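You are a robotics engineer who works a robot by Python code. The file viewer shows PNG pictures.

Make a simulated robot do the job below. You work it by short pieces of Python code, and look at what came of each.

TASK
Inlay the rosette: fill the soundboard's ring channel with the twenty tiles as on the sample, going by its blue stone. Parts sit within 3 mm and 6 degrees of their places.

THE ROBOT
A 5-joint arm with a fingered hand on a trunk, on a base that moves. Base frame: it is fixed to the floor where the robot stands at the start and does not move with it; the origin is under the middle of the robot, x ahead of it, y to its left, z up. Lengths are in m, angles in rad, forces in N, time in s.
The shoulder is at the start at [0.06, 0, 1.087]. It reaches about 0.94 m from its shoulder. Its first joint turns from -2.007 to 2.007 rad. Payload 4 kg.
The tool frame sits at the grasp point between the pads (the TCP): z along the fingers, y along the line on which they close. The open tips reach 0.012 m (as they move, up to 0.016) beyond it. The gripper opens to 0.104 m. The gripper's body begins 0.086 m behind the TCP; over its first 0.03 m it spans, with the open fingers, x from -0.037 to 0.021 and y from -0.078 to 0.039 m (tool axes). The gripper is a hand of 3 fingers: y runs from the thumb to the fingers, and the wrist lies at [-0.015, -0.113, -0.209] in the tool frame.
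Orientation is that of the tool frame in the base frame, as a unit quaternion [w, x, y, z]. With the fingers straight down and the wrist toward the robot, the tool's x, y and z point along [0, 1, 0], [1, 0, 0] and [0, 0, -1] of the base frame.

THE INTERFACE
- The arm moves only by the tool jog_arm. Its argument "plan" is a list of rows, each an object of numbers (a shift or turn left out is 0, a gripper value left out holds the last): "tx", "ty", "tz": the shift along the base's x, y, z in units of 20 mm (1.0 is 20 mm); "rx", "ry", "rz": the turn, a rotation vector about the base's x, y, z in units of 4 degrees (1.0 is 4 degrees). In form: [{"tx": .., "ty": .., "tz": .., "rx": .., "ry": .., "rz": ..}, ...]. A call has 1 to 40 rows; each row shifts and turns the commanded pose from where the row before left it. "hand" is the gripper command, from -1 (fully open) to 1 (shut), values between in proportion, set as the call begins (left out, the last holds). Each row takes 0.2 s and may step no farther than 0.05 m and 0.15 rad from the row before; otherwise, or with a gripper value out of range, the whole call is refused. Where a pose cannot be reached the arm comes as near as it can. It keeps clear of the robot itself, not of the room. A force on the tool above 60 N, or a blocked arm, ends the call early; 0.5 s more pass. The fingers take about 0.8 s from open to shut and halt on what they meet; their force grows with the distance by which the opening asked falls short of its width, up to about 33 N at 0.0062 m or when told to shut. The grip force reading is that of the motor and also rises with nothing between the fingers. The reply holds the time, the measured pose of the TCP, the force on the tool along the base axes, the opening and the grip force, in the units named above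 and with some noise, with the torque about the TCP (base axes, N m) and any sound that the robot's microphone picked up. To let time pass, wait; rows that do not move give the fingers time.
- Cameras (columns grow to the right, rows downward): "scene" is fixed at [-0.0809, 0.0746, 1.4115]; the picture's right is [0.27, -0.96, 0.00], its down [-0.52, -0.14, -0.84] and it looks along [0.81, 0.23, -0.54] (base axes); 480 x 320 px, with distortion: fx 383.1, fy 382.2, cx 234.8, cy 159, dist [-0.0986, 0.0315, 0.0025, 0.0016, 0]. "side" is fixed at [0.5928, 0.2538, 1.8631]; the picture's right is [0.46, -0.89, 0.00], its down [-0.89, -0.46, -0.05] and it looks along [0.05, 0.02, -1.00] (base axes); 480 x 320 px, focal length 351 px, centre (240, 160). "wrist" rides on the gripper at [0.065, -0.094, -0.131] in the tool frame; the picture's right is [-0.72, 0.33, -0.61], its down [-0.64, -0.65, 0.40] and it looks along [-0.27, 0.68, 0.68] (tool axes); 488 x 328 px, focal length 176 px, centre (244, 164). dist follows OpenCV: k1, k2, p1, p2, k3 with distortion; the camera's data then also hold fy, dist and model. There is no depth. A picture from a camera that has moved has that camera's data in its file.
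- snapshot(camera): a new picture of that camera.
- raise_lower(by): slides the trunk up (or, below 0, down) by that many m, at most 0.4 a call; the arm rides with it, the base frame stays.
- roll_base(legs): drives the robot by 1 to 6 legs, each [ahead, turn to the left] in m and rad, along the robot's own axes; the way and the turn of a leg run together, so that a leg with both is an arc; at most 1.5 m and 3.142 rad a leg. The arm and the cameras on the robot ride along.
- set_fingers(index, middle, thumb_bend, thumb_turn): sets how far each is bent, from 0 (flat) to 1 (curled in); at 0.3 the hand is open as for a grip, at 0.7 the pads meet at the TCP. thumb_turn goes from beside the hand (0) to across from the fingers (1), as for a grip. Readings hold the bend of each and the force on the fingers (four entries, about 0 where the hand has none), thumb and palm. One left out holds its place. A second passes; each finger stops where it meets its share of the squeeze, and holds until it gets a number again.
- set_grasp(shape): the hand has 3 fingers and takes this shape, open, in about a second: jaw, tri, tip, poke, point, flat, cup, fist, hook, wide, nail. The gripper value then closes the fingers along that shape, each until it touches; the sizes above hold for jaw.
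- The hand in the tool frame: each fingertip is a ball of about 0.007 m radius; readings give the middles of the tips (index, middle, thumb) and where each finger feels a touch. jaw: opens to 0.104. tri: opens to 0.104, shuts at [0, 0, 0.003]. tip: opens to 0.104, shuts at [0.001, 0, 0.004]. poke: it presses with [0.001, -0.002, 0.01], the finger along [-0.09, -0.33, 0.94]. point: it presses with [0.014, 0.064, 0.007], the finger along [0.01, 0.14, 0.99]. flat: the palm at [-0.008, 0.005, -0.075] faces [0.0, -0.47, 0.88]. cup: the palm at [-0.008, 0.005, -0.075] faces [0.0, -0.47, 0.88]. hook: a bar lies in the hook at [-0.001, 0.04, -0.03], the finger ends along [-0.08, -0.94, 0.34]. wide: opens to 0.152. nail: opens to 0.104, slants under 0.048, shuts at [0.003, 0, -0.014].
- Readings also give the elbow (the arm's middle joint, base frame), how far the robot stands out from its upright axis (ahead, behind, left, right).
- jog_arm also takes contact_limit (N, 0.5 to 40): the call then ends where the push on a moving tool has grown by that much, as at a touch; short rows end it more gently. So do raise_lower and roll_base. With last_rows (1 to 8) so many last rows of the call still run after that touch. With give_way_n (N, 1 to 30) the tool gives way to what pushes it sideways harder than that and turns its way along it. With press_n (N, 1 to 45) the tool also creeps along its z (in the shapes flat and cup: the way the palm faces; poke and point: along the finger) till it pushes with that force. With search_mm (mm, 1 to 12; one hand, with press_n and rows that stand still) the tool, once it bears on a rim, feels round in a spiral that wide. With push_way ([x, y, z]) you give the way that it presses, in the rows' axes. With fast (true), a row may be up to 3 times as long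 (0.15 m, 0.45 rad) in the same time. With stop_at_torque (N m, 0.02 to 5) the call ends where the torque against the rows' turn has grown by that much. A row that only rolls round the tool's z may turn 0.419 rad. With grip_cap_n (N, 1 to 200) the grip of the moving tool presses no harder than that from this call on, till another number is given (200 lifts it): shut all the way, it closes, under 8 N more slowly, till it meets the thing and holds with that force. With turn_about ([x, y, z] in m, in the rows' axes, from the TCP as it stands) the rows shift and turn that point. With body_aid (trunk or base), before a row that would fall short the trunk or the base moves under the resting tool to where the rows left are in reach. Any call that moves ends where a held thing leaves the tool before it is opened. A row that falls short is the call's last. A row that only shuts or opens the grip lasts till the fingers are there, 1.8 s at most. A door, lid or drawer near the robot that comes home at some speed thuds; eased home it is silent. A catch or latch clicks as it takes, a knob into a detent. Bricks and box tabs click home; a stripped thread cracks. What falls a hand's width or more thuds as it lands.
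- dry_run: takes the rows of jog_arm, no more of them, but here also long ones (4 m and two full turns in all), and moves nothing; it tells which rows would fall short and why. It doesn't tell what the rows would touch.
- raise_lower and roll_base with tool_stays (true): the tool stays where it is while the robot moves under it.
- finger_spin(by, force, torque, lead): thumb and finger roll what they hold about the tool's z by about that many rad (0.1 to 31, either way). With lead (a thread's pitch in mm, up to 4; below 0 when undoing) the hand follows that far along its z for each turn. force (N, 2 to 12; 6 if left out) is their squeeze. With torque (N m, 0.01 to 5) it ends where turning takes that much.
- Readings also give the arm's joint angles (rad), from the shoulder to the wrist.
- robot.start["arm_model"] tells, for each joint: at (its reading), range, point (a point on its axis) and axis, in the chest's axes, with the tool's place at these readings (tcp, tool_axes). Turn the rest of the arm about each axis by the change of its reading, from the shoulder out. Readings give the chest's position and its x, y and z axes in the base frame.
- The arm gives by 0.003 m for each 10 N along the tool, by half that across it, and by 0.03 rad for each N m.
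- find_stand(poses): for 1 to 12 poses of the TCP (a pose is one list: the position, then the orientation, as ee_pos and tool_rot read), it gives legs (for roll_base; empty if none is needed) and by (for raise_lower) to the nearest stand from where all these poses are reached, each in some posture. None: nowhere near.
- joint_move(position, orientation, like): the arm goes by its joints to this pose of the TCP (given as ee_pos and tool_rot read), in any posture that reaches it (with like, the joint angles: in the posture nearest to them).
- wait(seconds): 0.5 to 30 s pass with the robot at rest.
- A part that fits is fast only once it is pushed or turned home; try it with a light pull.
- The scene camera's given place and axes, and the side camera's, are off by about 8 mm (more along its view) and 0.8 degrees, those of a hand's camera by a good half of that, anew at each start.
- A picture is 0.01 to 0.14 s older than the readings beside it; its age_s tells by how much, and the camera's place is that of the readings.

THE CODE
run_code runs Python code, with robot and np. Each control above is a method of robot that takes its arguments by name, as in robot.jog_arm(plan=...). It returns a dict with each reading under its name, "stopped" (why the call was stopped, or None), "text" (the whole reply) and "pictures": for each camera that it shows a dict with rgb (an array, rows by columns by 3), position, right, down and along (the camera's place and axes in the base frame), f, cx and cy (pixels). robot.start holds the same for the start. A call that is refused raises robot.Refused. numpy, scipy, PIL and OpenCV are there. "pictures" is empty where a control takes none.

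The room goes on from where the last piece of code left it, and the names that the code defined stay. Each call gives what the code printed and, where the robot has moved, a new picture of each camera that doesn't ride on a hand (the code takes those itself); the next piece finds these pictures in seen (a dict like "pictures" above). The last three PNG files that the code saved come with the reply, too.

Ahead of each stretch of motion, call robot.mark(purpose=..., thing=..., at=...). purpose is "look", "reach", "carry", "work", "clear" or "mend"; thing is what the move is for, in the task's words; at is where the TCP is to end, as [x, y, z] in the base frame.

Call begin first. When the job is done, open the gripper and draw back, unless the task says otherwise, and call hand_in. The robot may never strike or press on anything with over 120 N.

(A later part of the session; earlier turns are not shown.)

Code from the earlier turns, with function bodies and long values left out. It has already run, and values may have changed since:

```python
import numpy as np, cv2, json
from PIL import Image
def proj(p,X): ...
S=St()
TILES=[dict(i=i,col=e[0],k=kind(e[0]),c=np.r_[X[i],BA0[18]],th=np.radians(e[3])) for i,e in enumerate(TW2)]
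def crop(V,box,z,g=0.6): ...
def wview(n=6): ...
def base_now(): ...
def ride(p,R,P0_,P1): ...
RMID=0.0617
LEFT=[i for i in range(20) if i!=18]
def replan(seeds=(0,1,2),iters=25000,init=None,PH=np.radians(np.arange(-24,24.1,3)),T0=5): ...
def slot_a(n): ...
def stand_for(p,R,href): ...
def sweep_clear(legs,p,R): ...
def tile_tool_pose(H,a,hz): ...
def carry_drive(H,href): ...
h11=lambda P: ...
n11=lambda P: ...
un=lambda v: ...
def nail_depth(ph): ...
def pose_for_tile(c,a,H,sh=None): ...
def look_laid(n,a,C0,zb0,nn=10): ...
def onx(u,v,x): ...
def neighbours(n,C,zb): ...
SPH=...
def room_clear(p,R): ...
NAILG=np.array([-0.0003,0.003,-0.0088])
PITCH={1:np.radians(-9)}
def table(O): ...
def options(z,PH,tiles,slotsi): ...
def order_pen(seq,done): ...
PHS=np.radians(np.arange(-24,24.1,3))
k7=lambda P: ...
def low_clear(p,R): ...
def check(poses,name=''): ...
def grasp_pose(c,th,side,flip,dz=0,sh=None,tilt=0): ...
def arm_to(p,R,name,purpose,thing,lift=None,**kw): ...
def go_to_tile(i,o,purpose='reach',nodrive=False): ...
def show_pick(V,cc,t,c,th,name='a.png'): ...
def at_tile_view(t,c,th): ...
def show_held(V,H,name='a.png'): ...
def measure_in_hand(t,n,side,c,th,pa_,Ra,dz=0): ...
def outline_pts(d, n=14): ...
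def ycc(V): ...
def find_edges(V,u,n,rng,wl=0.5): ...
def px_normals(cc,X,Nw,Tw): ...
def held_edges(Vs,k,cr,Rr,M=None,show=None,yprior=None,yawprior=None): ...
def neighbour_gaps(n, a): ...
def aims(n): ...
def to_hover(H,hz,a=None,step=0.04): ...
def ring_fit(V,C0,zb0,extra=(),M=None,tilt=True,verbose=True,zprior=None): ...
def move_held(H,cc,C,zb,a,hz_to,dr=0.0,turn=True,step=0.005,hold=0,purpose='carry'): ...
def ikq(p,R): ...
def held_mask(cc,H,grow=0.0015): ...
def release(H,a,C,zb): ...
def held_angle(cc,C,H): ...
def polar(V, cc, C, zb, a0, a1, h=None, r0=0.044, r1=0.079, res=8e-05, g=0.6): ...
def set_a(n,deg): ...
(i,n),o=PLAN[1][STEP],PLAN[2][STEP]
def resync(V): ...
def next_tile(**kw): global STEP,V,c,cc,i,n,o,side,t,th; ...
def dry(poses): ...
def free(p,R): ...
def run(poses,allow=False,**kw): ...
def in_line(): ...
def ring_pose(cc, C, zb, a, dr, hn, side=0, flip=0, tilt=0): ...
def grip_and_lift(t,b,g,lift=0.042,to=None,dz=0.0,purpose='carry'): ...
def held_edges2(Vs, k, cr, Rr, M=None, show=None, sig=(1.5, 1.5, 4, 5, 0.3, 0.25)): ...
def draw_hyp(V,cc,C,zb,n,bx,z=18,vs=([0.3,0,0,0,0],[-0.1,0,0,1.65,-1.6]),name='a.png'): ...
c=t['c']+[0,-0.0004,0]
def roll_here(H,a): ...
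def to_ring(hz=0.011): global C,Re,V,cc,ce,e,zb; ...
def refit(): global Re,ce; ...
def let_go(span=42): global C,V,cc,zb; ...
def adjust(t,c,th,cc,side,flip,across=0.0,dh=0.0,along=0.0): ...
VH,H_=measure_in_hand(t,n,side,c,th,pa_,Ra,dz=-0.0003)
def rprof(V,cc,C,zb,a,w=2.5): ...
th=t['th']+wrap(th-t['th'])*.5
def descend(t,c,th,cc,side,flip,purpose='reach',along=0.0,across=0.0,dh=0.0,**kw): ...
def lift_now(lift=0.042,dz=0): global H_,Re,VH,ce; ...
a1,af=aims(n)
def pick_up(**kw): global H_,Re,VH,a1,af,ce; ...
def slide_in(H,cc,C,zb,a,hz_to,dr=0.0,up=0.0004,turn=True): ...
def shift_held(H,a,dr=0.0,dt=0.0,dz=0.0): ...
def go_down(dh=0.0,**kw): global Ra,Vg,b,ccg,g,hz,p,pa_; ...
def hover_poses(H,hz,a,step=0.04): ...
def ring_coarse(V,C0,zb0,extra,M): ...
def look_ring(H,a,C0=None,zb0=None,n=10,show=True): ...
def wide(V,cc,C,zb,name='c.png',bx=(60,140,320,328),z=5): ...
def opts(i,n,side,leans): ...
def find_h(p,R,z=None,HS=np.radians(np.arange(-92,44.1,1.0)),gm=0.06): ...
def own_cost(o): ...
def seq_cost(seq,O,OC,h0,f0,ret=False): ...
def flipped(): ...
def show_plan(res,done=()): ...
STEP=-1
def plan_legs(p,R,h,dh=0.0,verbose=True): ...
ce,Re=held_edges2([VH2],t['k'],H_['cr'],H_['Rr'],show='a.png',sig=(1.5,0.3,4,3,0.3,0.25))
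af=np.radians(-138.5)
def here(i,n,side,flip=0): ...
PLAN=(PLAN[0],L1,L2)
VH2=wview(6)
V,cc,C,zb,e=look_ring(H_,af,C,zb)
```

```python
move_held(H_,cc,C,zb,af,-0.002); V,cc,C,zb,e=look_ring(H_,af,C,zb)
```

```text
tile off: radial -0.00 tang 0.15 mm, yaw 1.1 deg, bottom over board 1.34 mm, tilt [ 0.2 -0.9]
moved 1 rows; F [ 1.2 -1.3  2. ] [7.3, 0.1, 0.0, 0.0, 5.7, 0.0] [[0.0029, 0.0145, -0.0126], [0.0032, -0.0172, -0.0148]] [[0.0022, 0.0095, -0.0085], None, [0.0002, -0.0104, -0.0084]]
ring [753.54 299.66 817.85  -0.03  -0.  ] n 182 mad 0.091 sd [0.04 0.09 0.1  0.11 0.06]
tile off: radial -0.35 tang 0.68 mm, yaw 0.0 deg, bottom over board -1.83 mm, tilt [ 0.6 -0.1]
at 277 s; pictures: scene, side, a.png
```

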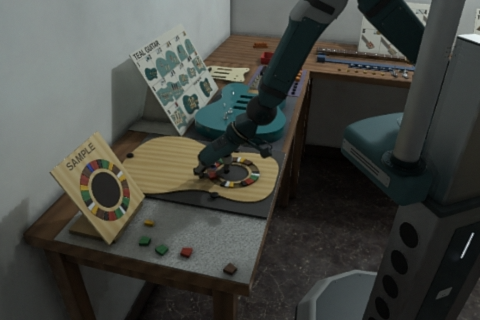

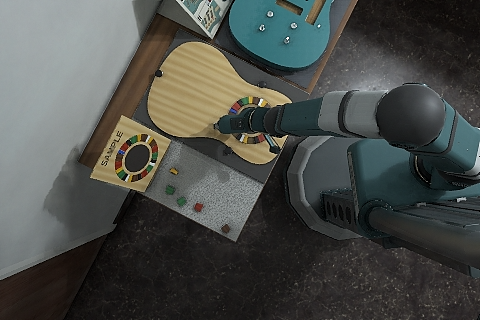

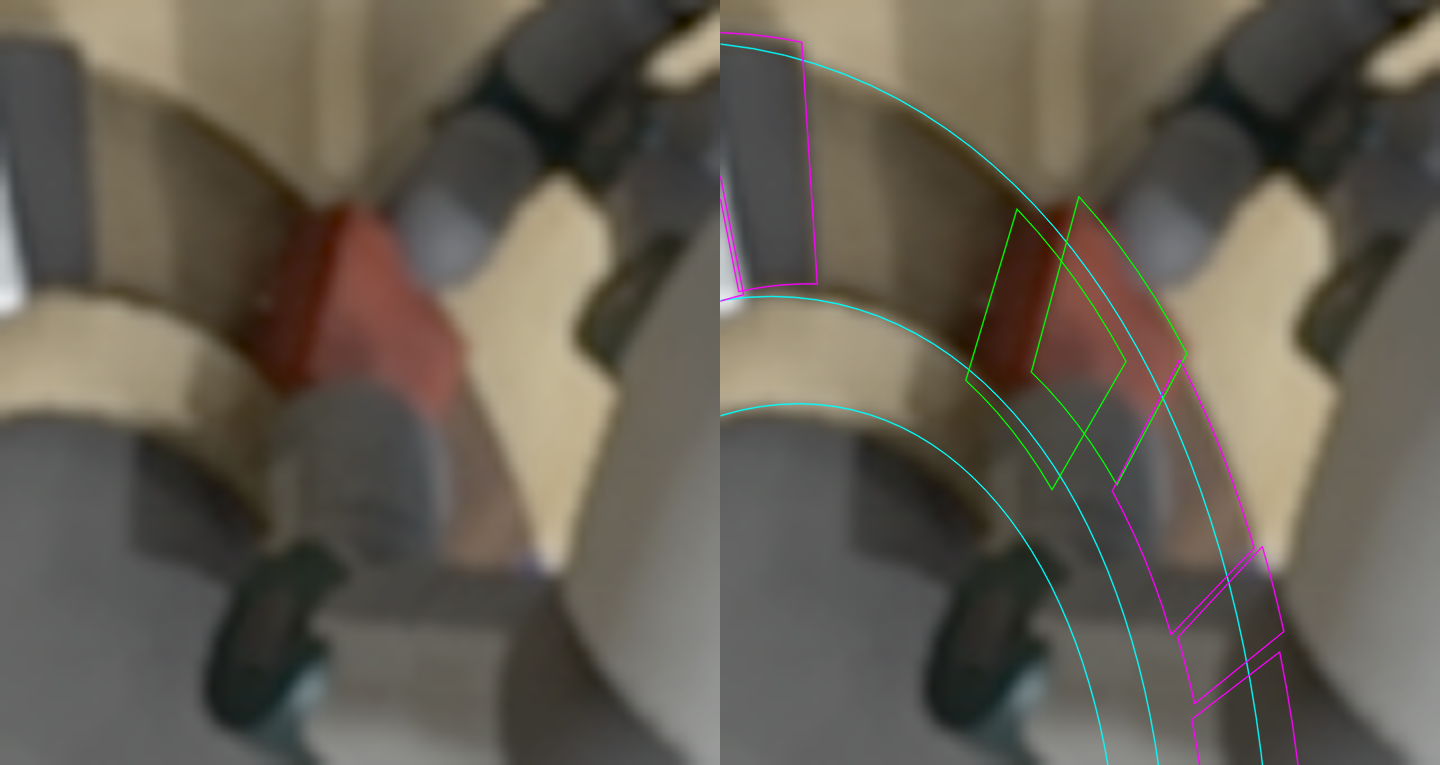

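```python
let_go()
```

```text
opened [1.2 0.3 0.3] [0.0, 0.1, 0.0, 0.0, 0.0, 0.1]
ring [754.27 300.07 818.27  -0.04  -0.06] n 192 mad 0.078 sd [0.04 0.09 0.09 0.1  0.06]
laid at -236.0 (nominal -236.1)
at 279 s; pictures: scene, side, a.png, b.png
```

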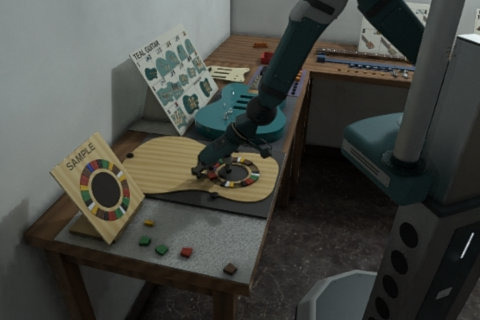

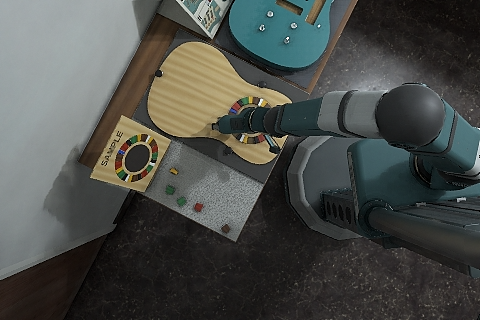

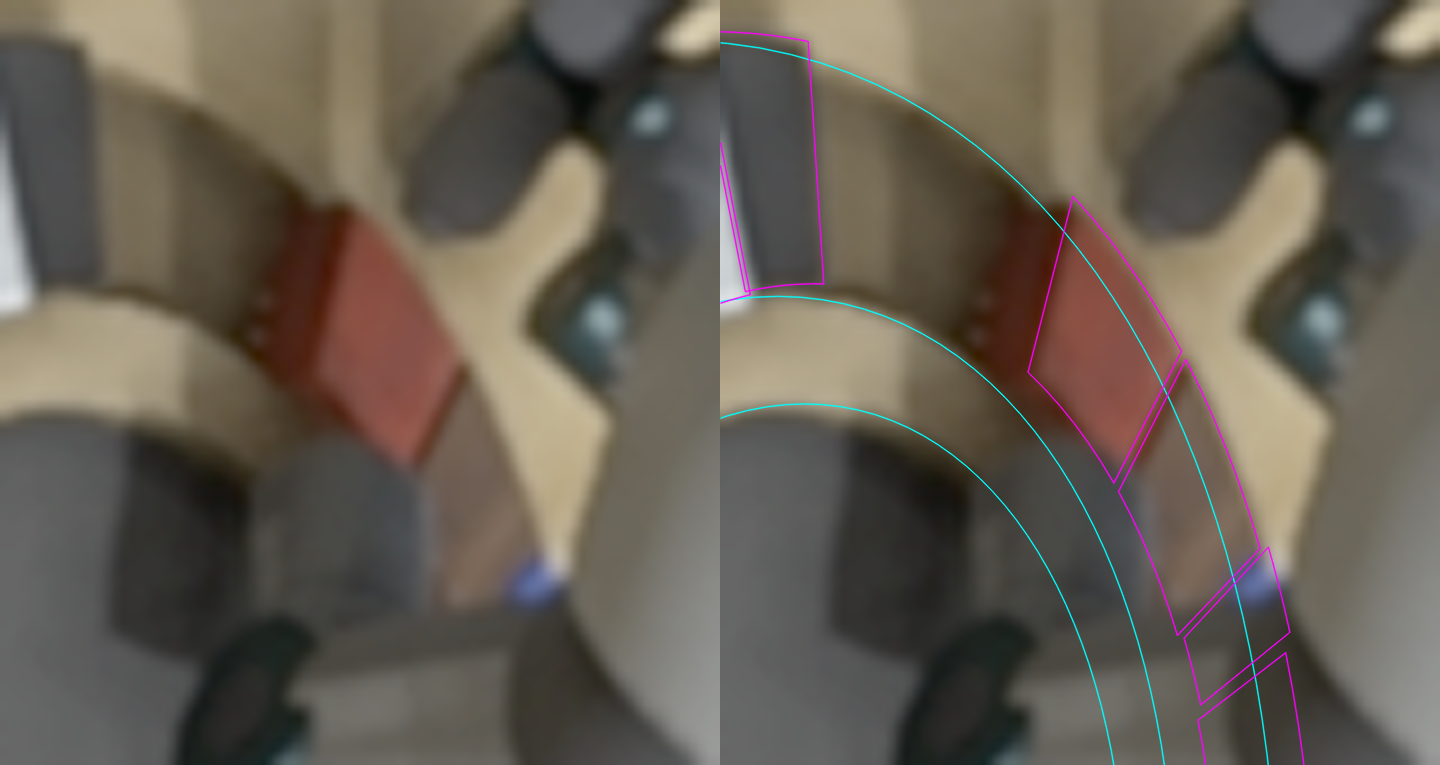

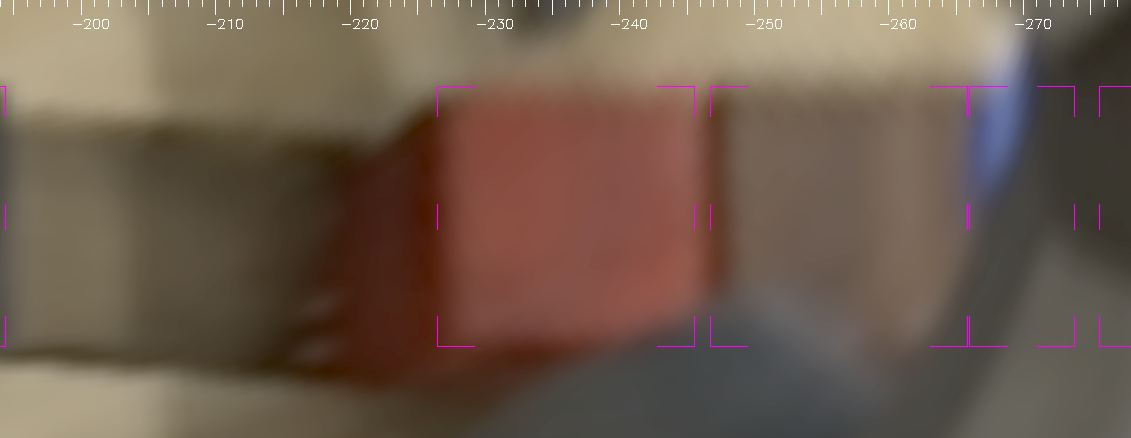

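```python
set_a(18,-236.6)
print(np.degrees(PHS))
res=replan((0,1,2),iters=8000,init=PLAN[1][STEP+1:],PH=PHS,T0=6)
```

```text
[-24. -21. -18. -15. -12.  -9.  -6.  -3.   0.   3.   6.   9.  12.  15.  18.  21.  24.]
[np.float64(62.4), np.float64(62.4), np.float64(62.4)]
cost 62.41930290600633 pen 0
tile  1 Y   87 -> slot 17 ( 139) side 0 lean  -15  h  -34 t ->   39  
tile  4 G  156 -> slot  8 ( 295) side 0 lean  -12  h   41   ->   25+ 
tile  8 R  271 -> slot  7 ( 315) side 0 lean  -15  h  -36+t ->   39+ 
tile 16 B   64 -> slot 13 ( 205) side 1 lean  -15  h  -53+  ->  -83  
tile  3 G   97 -> slot 16 ( 155) side 0 lean  -24  h  -42 t ->   42
at 279 s; pictures: none, as the robot has not moved
```

```python
PLAN=res; STEP=-1
next_tile()
```

```text
tile 1 Y slot 17 [-34.  39. -15.] [ 0. -0. -0.  1.  0.] h now 24.1
legs [[-0.29, -0.905], [-0.29, -0.151]] end [ 0.251  -0.1394] -26.4 radius 0.554 clear 0.060 margin 0.10 cost 4.4
pre-drive pose [0.4258 0.3067 0.8429] hand clearance 0.035
reach rows 10 room 0.106 low 0.045 joint margin 0.10
drove: off by mm [  3.2 -10.1] deg 1.14 stopped None
mat: shift [ 0.54 -0.62 -0.56] turn [-0.06  0.03 -0.06] ncc 0.91 n 13317
tile moved [ 0.5 -0.1  0. ] 0.8 arm off [0.7 0.1 0.6]
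h -33.1
at 286 s; pictures: scene, side, a.png
```

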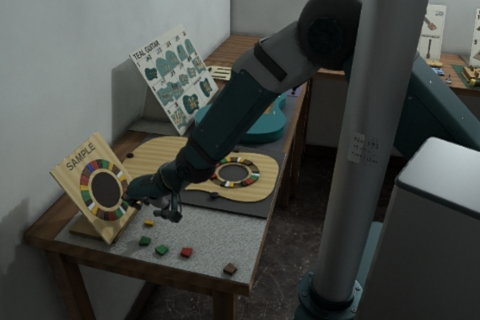

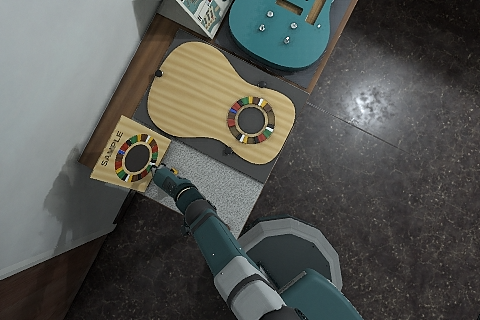

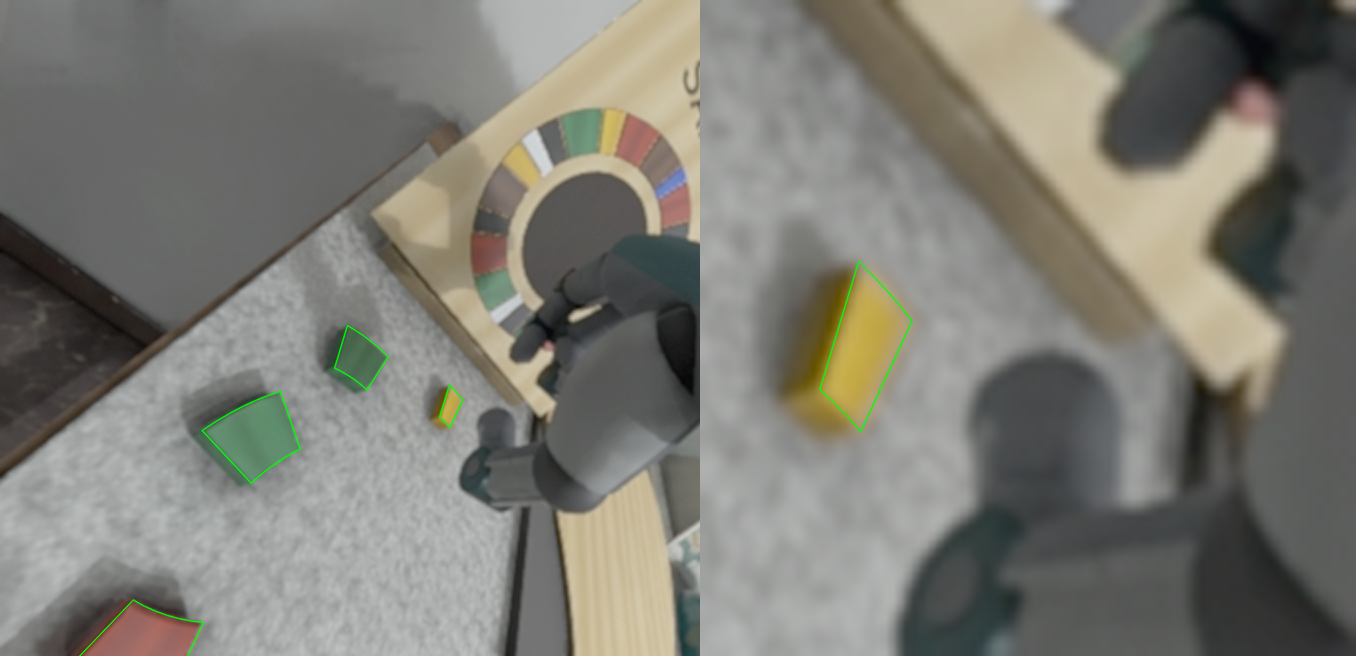

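```python
p_,R_,b_,g_,ph_=grasp_pose(c,th,0,0,tilt=PITCH[1]); print('lean',np.degrees(ph_),'room',room_clear(p_,R_),'low',low_clear(p_,R_),'now room',room_clear(S.cp,S.cR))
cam=p_+R_@np.array([0.065,-0.094,-0.131]); print('cam',cam,{k:(TILES[k]['c']-cam).round(3) for k in LEFT})
print(S.cp-p_)
```

```text
lean -14.811909984070086 room 0.013348846511847343 low 0.008533874928930651 now room 0.038935988528505105
cam [0.4154 0.3337 0.8977] {1: array([ 0.099,  0.105, -0.089]), 3: array([ 0.041,  0.089, -0.089]), 4: array([ 0.027,  0.041, -0.089]), 8: array([ 0.036, -0.012, -0.089]), 16: array([ 0.015, -0.117, -0.089])}
[-0.0086 -0.005   0.042 ]
at 286 s; pictures: none, as the robot has not moved
```

```python
print(PITCH, NAILG, SPH.round(3))
def room_all(p,R):
    c=p+SPH[:,:3]@R.T; n_=np.array([0,-.862,.506]); return np.maximum.reduce([(c-[0,.484,.819])@n_,c[:,2]-.995,.415-c[:,0],c[:,0]-.597,.480-c[:,1]])-SPH[:,3]
for pt_ in (0,-2.5,-5,-7.5):
    p_,R_,b_,g_,ph_=grasp_pose(c,th,0,0,tilt=np.radians(pt_)); print(pt_,'lean %.1f'%np.degrees(ph_),(room_all(p_,R_)*1e3).round(0),'low %.3f'%low_clear(p_,R_))
im=crop(V,(120,0,400,260),4)
def seg(a,b,col):
    P_=np.linspace(a,b,20); uv=(proj(cc,P_)-[120,0])*4
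    cv2.polylines(im,[uv.astype(np.int32)],False,col,1)
for z_ in (0.819,0.86,0.90):
    y_=.484+(z_-.819)*.506/.862; seg([.415,y_,z_],[.597,y_,z_],(255,0,255))
for x_ in (.415,.597): seg([x_,.484,.819],[x_,.484+.176*.506/.862,.995],(255,0,255))
seg([.415,.48,.805],[.597,.48,.805],(0,255,255))
Image.fromarray(im).save('a.png')
```

```text
{1: np.float64(-0.1308996938995747), 6: np.float64(0.04363323129985824), 11: np.float64(0.017453292519943295), 5: np.float64(0.03490658503988659), 8: 0, 2: np.float64(-0.04363323129985824)} [-0.0003  0.003  -0.0088] [[ 0.002  0.037 -0.021  0.008]
 [ 0.002  0.046 -0.041  0.01 ]
 [ 0.002 -0.043 -0.025  0.012]
 [-0.011  0.044 -0.035  0.01 ]
 [ 0.    -0.045 -0.06   0.018]
 [ 0.     0.038 -0.07   0.013]
 [-0.008 -0.055 -0.1    0.03 ]
 [-0.008  0.015 -0.1    0.026]
 [-0.012 -0.06  -0.14   0.045]
 [-0.015 -0.085 -0.175  0.05 ]
 [-0.015 -0.113 -0.209  0.058]
 [ 0.068 -0.102 -0.14   0.022]
 [ 0.035 -0.1   -0.16   0.025]]
0 lean -12.7 [  3.   3.  75.   3.  83.  21. 100.  43. 109. 143. 176. 156. 166.] low 0.016
-2.5 lean -13.5 [  4.   5.  76.   5.  83.  24. 102.  47. 112. 147. 180. 157. 168.] low 0.013
-5 lean -14.1 [  5.   7.  76.   7.  84.  27. 103.  50. 115. 150. 184. 158. 170.] low 0.011
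-7.5 lean -14.8 [  6.   9.  77.  10.  84.  30. 105.  54. 118. 154. 188. 158. 172.] low 0.009
at 286 s; pictures: a.png
```

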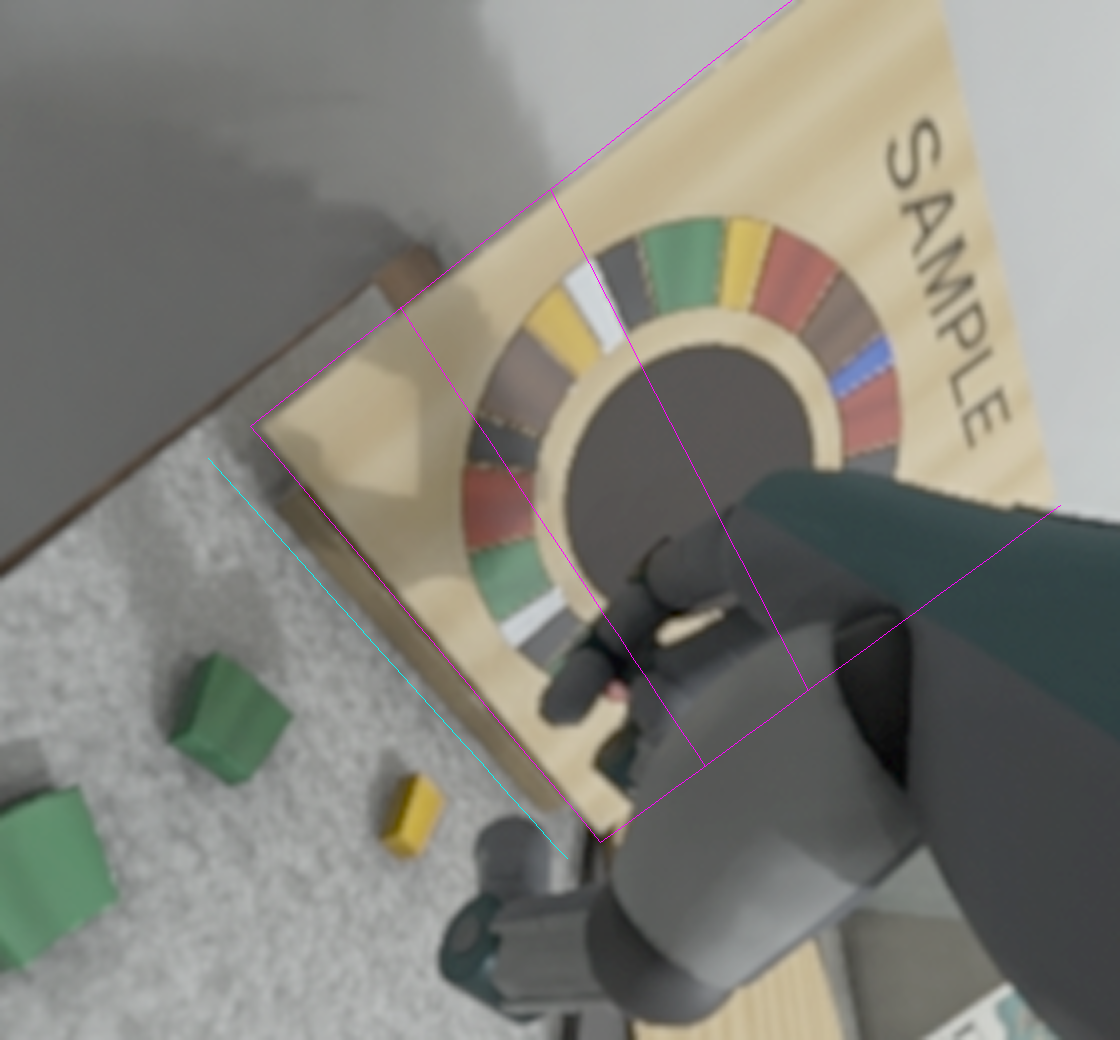

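```python
PITCH[1]=np.radians(-4); opts(1,17,0,(-13,-14,-15))
go_down(along=-0.0015,dh=0.0007)
```

```text
-13 [] room 0.012 low 0.012 -> [(42.3, 0, 0)] room 0.072 low 0.022
-14 [] room 0.012 low 0.012 -> [(41.2, 0, 0)] room 0.072 low 0.022
-15 [] room 0.012 low 0.012 -> [(40.2, 0, 0)] room 0.074 low 0.022
down rows 5 room 0.015 low 0.013 joint margin 0.10
at tile: lean -14.5 F [-0.3 -0.6  0.9] [0.1, 0.1, 0.0, 0.1, 0.0, 0.1] None
mat: shift [ 0.66 -0.92 -0.66] turn [ 0.   -0.13 -0.09] ncc 0.71 n 10325
tile from pinch: along 2.3 across 0.0 mm, yaw 0.1; nails over mat 5.03 mm
at 288 s; pictures: scene, side, a.png
```

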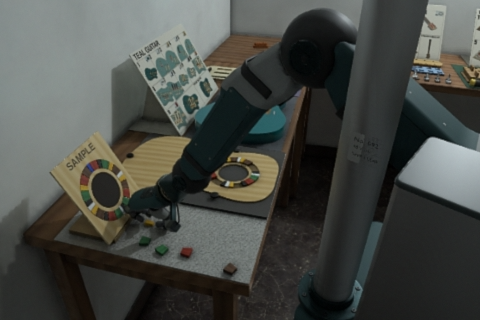

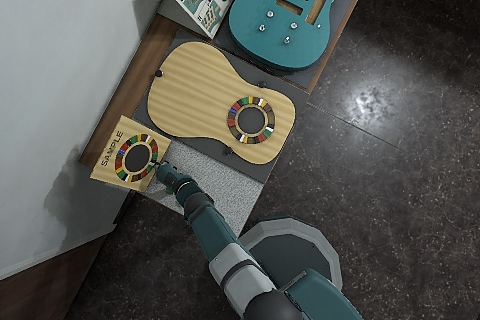

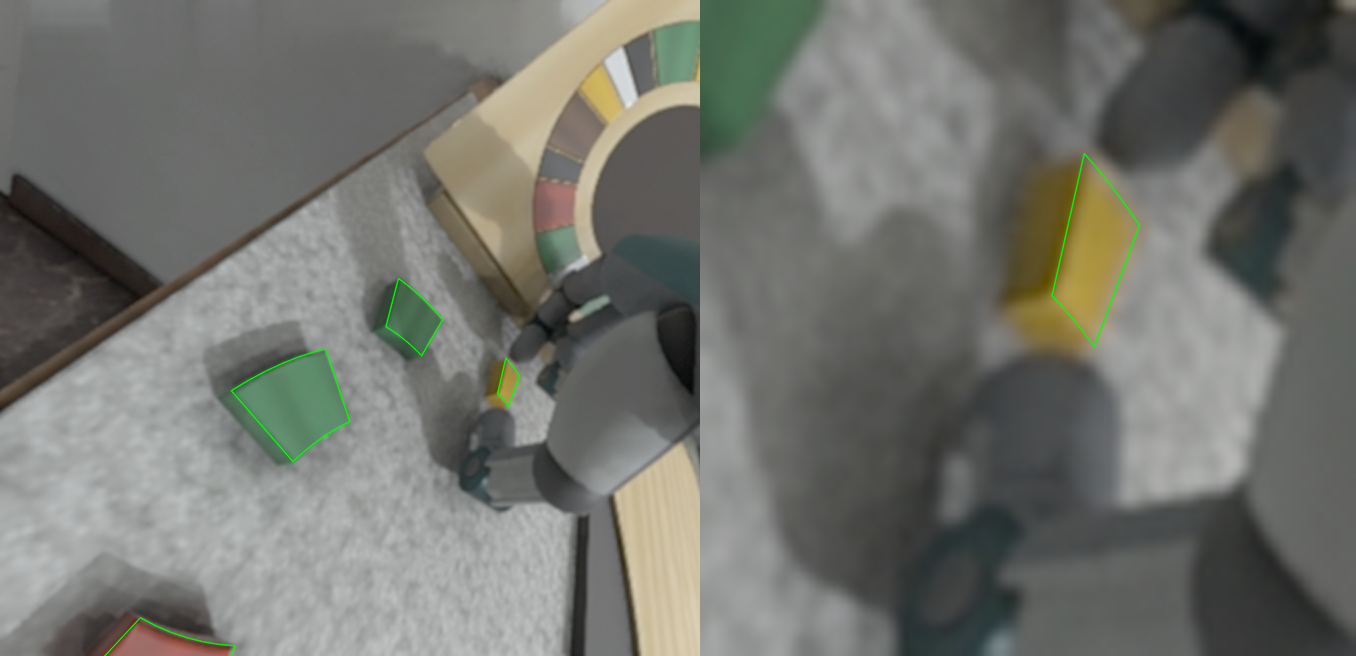

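```python
hz=0.0053; pick_up()
```

```text
gripped: spacing 32.1 [5.7, 0.1, 0.1, 0.1, 6.0, 0.0] [[0.0026, 0.0149, -0.0136], [0.0029, -0.0172, -0.0147]] [[0.0, 0.0098, -0.0092], None, [0.0002, -0.0118, -0.0092]] [ 0.2 -0.4  2.4]
lift rows 5 room 0.017 low 0.018 joint margin 0.11
lifted: spacing 32.4 [5.3, 0.0, 0.0, 0.0, 5.2, 0.0] [[0.0031, 0.0152, -0.0137], [0.0029, -0.0172, -0.0147]] [[0.0009, 0.0105, -0.0109], None, [-0.0001, -0.0117, -0.0088]]
in hand: before [-0.1  5.3 -8.1] fit [-1.32  5.27 -7.63] yaw change -1.0 sd [0.35 0.11 0.19] yaw to pinch -1.0
edges2: n 22 c [-1.12  4.43 -7.56] yaw 3.5 roll -0.4 grow 0.37 px sd [2.31 0.36 1.79 3.98 0.33 0.22] rms 0.21
aims [-220.  -221.4] [None, np.float64(0.550000000000014)]
not from here
at 291 s; pictures: scene, side, b.png, a.png
```

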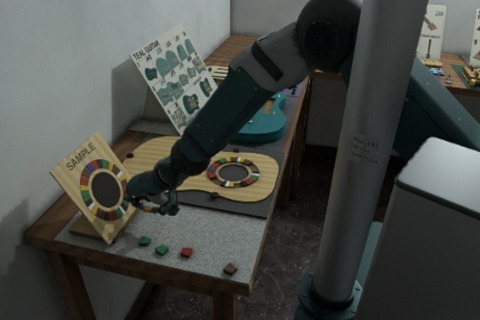

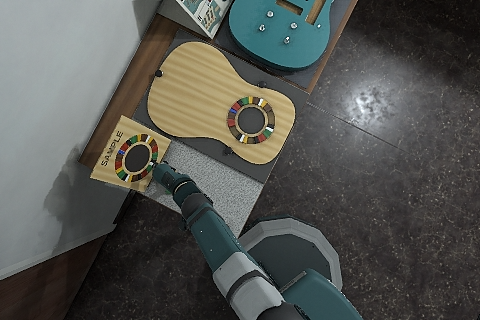

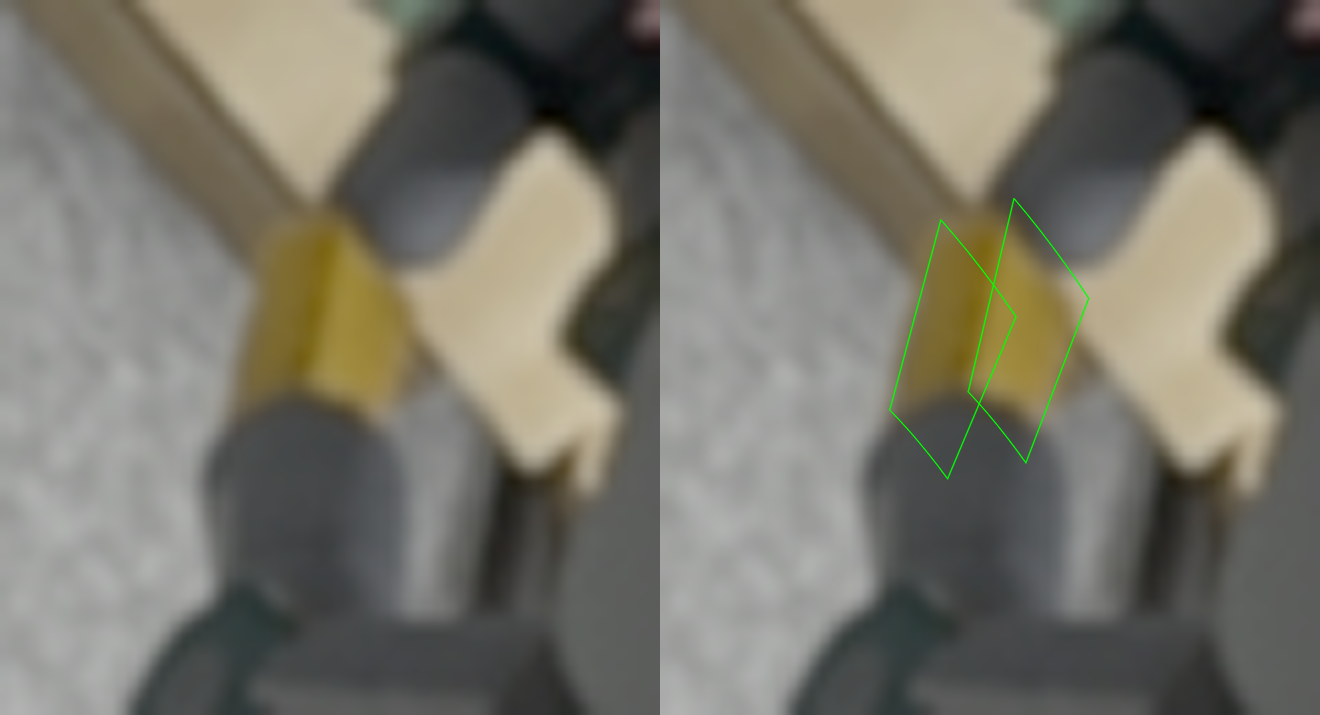

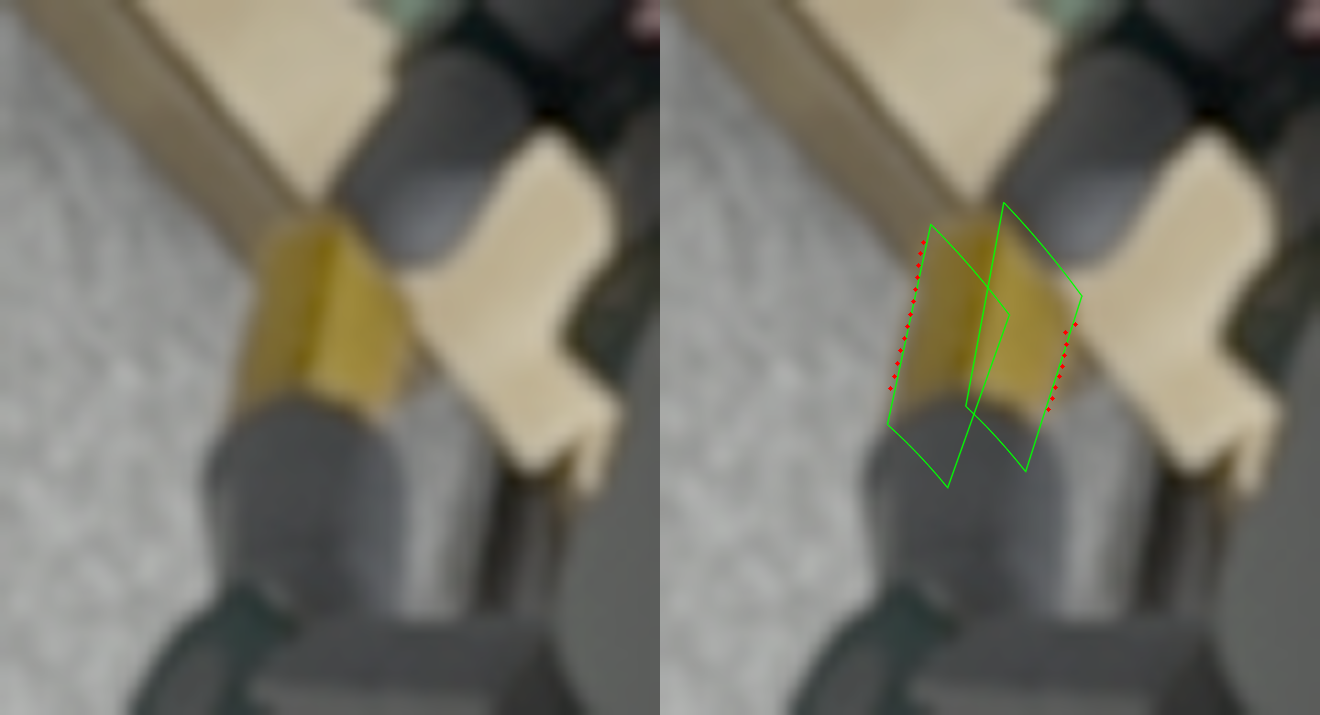

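```python
H_['cr']=np.array([-0.0001,0.0024,-0.0079]); H_['Rr']=H_['Rr0'].copy(); resync(VH)
p_,R_,c_=tile_tool_pose(H_,slot_a(17),0); h_,fl_,turn_=stand_for(p_,R_,o[1]); legs_,E_,cst_=plan_legs(p_,R_,h_,np.radians(20)*turn_); print(np.degrees(h_),sweep_clear(legs_,S.p,S.R), ride(S.p,S.R,base_now(),E_)[0])
```

```text
legs [[0.701, 1.048]] end [ 0.9214 -0.0939] 34.8 radius 0.549 clear 0.065 margin 0.25 cost 0.3
41.17952495197445 0.034883742727663744 [0.5473 0.4241 0.8412]
at 291 s; pictures: none, as the robot has not moved
```

```python
carry_drive(H_,np.degrees(o[1])); VH2=wview(6); resync(VH2); print('room now',room_clear(S.cp,S.cR)); to_ring(0.013)
```

```text
legs [[0.701, 1.048]] end [ 0.9214 -0.0939] 34.8 radius 0.549 clear 0.065 margin 0.25 cost 0.3
h 41.17952495197445 hand clearance 0.034883742727663744
drove: off by mm [-30.4  -2.3] deg -0.14 stopped None
[4.9, 0.0, 0.0, 0.1, 4.8, 0.0] [[0.0031, 0.0152, -0.0137], [-0.0088, -0.0037, -0.0569], [0.0029, -0.0172, -0.0147]]
room now 0.06145682825342874
tile roll -3.6 deg
carry rows 7 room 0.068 low 0.036 joint margin 0.12
[4.9, 0.0, 0.0, 0.0, 4.7, 0.0] [[0.0031, 0.0152, -0.0137], [0.0029, -0.0172, -0.0147]] [[0.0009, 0.0098, -0.0085], None, [0.0001, -0.0106, -0.0091]]
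ring [753.99 298.72 818.37   0.01   0.03] n 204 mad 0.078 sd [0.03 0.07 0.1  0.09 0.07]
tile off: radial -4.54 tang -1.79 mm, yaw -0.7 deg, bottom over board 7.84 mm, tilt [ 0.5 -3.1]
edges2: n 21 c [-0.4   1.89 -8.12] yaw 0.2 roll -0.8 grow 0.16 px sd [2.12 0.41 2.13 4.11 0.4  0.22] rms 0.15
at 297 s; pictures: scene, side, a.png, b.png
```

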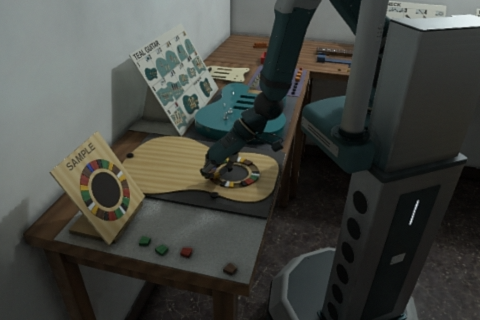

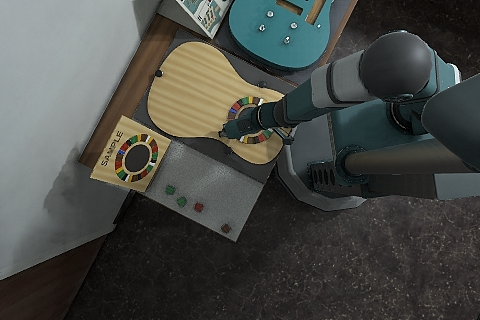

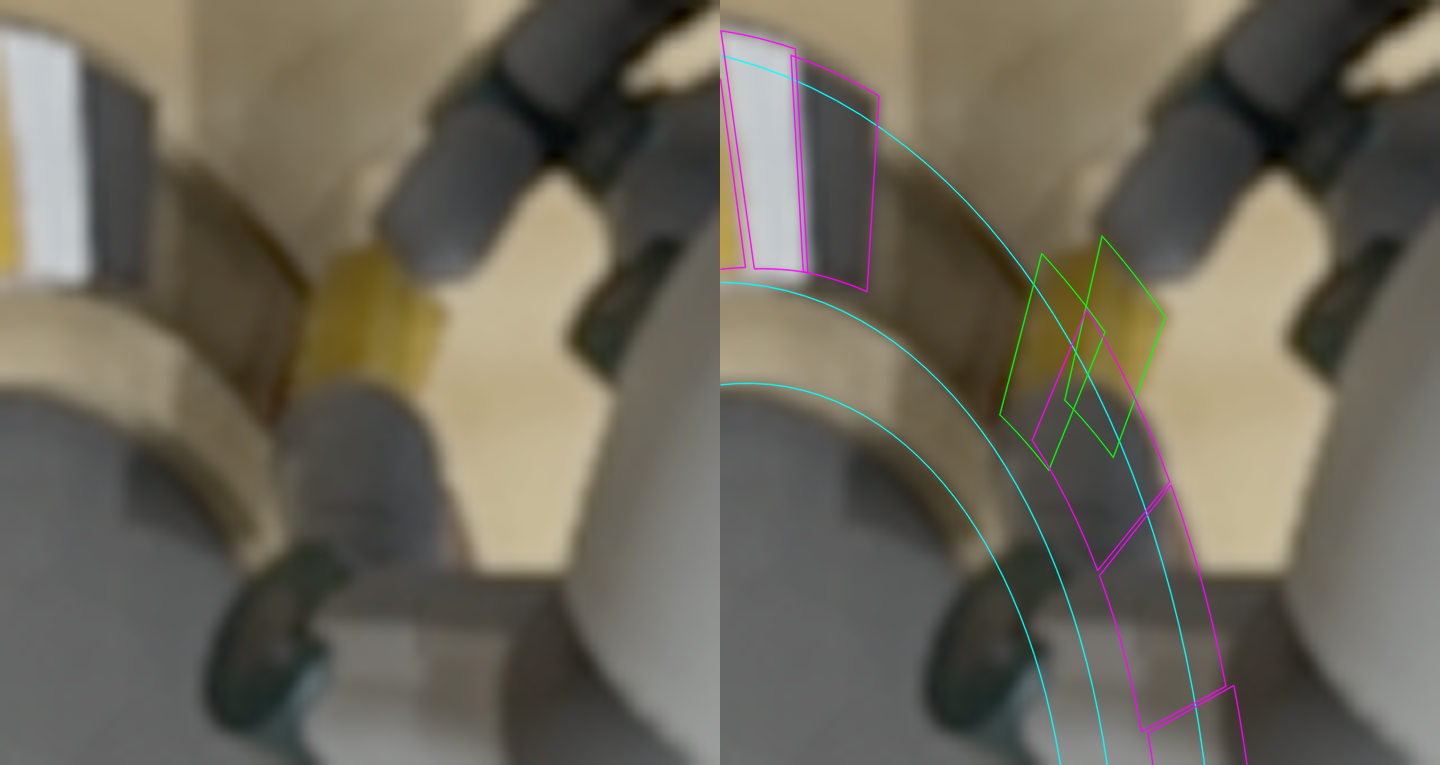

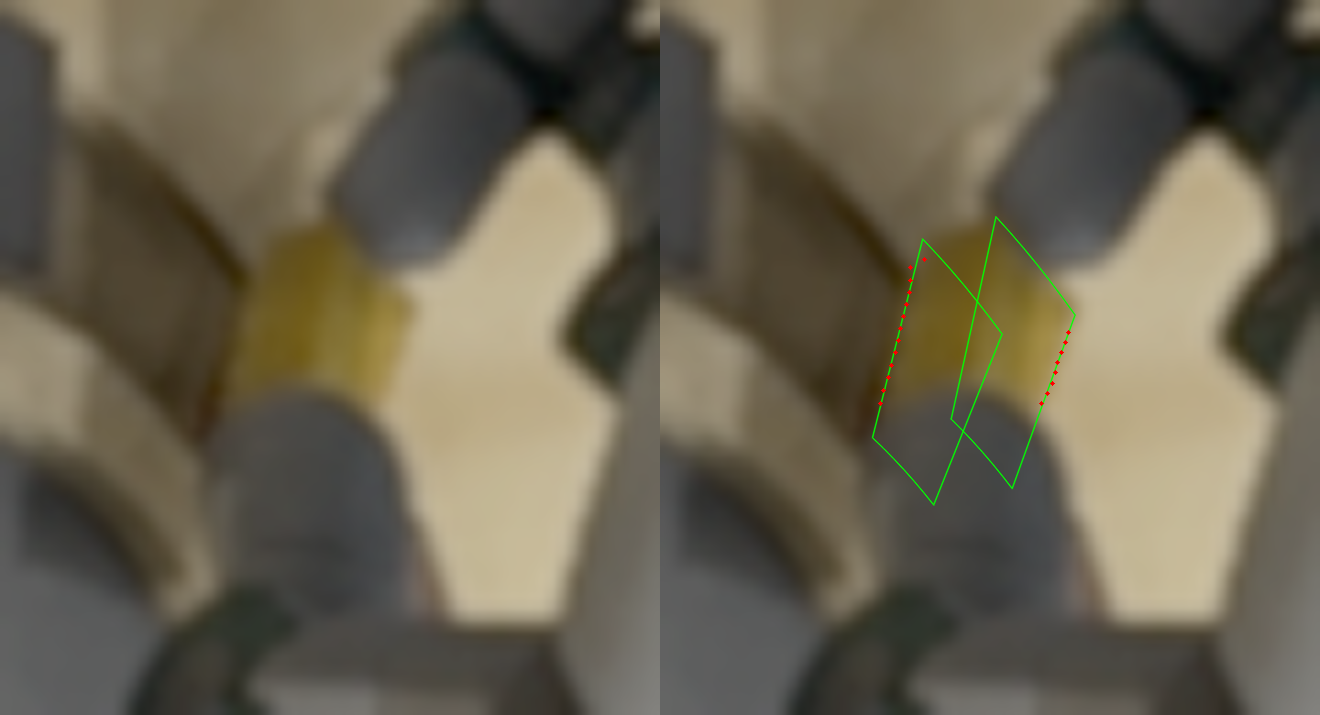

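```python
H_['cr']=np.array([-0.0002,0.0022,-0.008])
slide_in(H_,cc,C,zb,a1,0.0024,up=-0.0005); V,cc,C,zb,e=look_ring(H_,af,C,zb); refit()
```

```text
tile off: radial -4.75 tang -1.86 mm, yaw -0.7 deg, bottom over board 7.95 mm, tilt [ 0.5 -3.1]
F [-0.7  0.5  0.1] [4.8, 0.0, 0.0, 0.0, 4.7, 0.0] [[0.0031, 0.0152, -0.0137], [0.0029, -0.0172, -0.0147]] [[0.0017, 0.0104, -0.0094], None, [0.0, -0.0107, -0.0097]]
ring [752.48 298.48 818.22  -0.06   0.01] n 177 mad 0.083 sd [0.03 0.1  0.11 0.11 0.07]
tile off: radial 0.34 tang 2.14 mm, yaw 1.3 deg, bottom over board 5.28 mm, tilt [ 0.4 -3.1]
edges2: n 20 c [-0.39  1.64 -8.15] yaw 0.4 roll -0.6 grow 0.21 px sd [2.16 0.34 2.36 4.06 0.33 0.22] rms 0.13
at 298 s; pictures: scene, side, a.png, b.png
```

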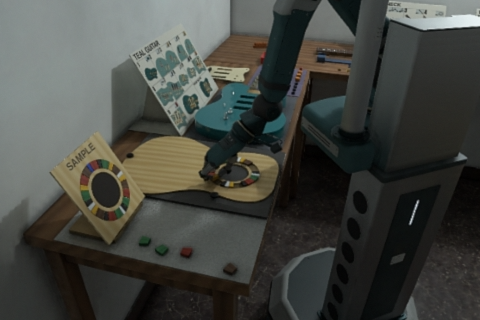

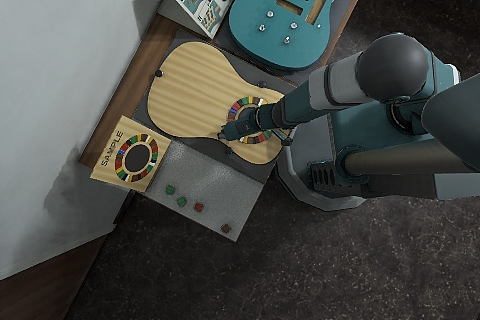

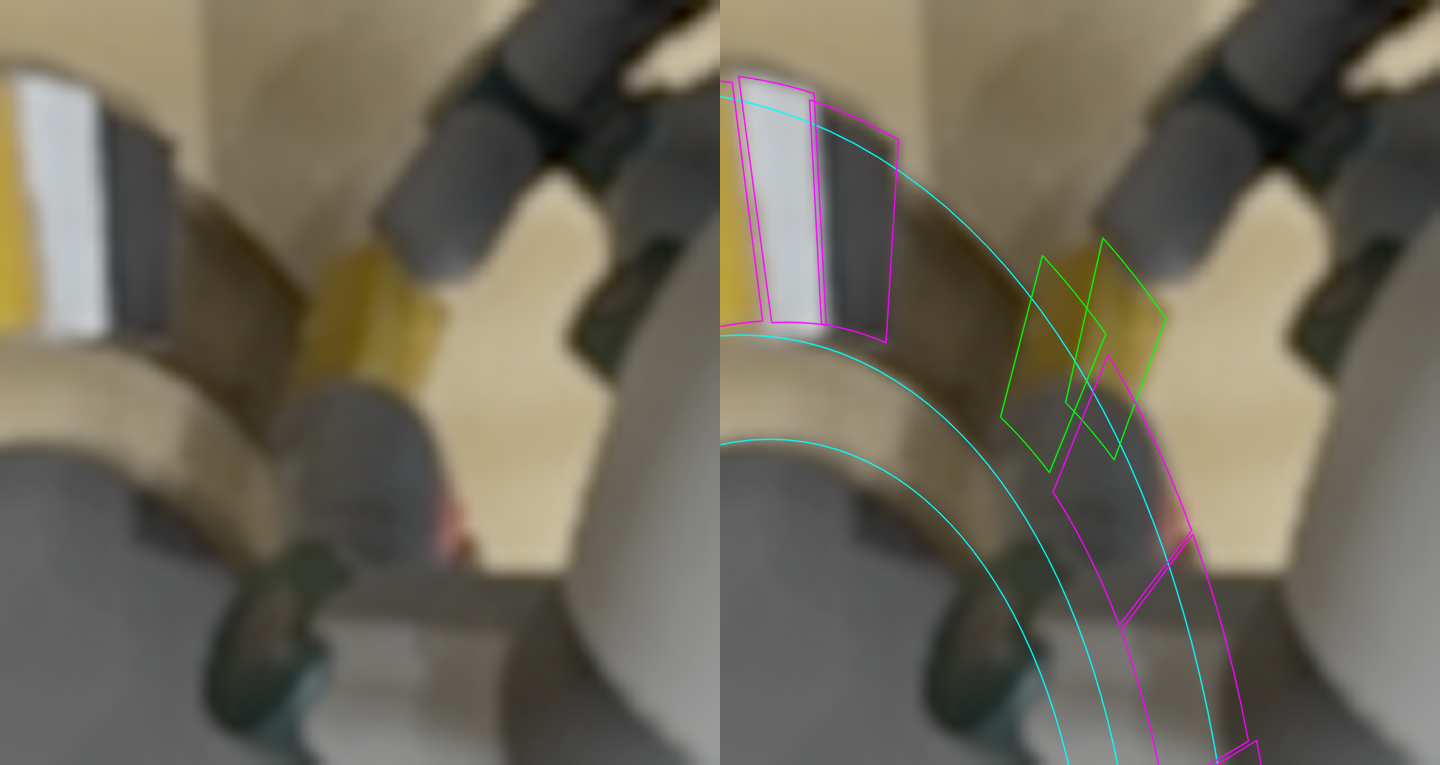

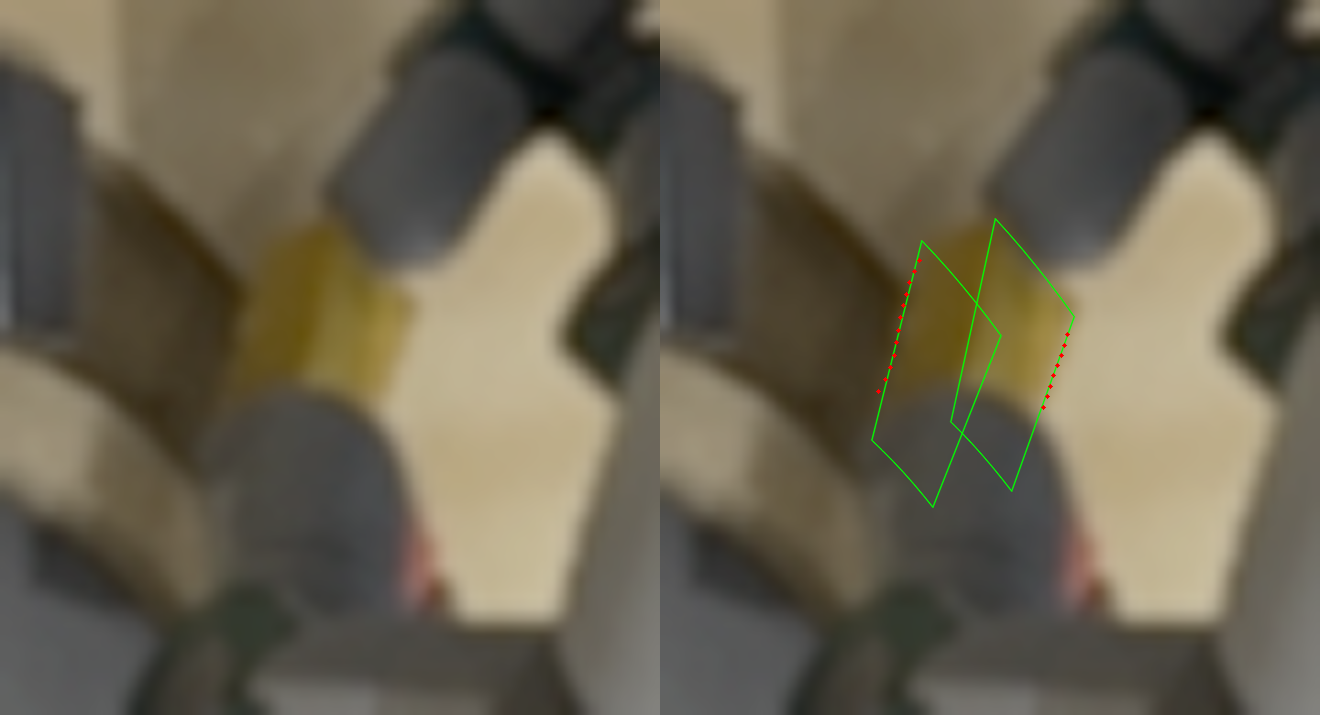

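```python
H_['cr']=np.array([-0.0002,0.0021,-0.008])
move_held(H_,cc,C,zb,af+0.0009/RMID,0.0014); V,cc,C,zb,e=look_ring(H_,af,C,zb)
```

```text
tile off: radial 0.27 tang 1.24 mm, yaw 0.4 deg, bottom over board 5.27 mm, tilt [ 0.4 -3.1]
moved 3 rows; F [ 0.5  0.4 -0.1] [4.8, 0.0, 0.1, 0.0, 4.8, 0.0] [[0.0031, 0.0152, -0.0137], [0.0029, -0.0172, -0.0147]] [[0.0012, 0.0094, -0.0093], None, [-0.0001, -0.0114, -0.0086]]
ring [752.49 300.02 819.14  -0.14  -0.01] n 176 mad 0.096 sd [0.03 0.13 0.11 0.13 0.07]
tile off: radial -0.13 tang 1.27 mm, yaw 1.2 deg, bottom over board 2.52 mm, tilt [ 0.4 -3.1]
at 299 s; pictures: scene, side, a.png
```

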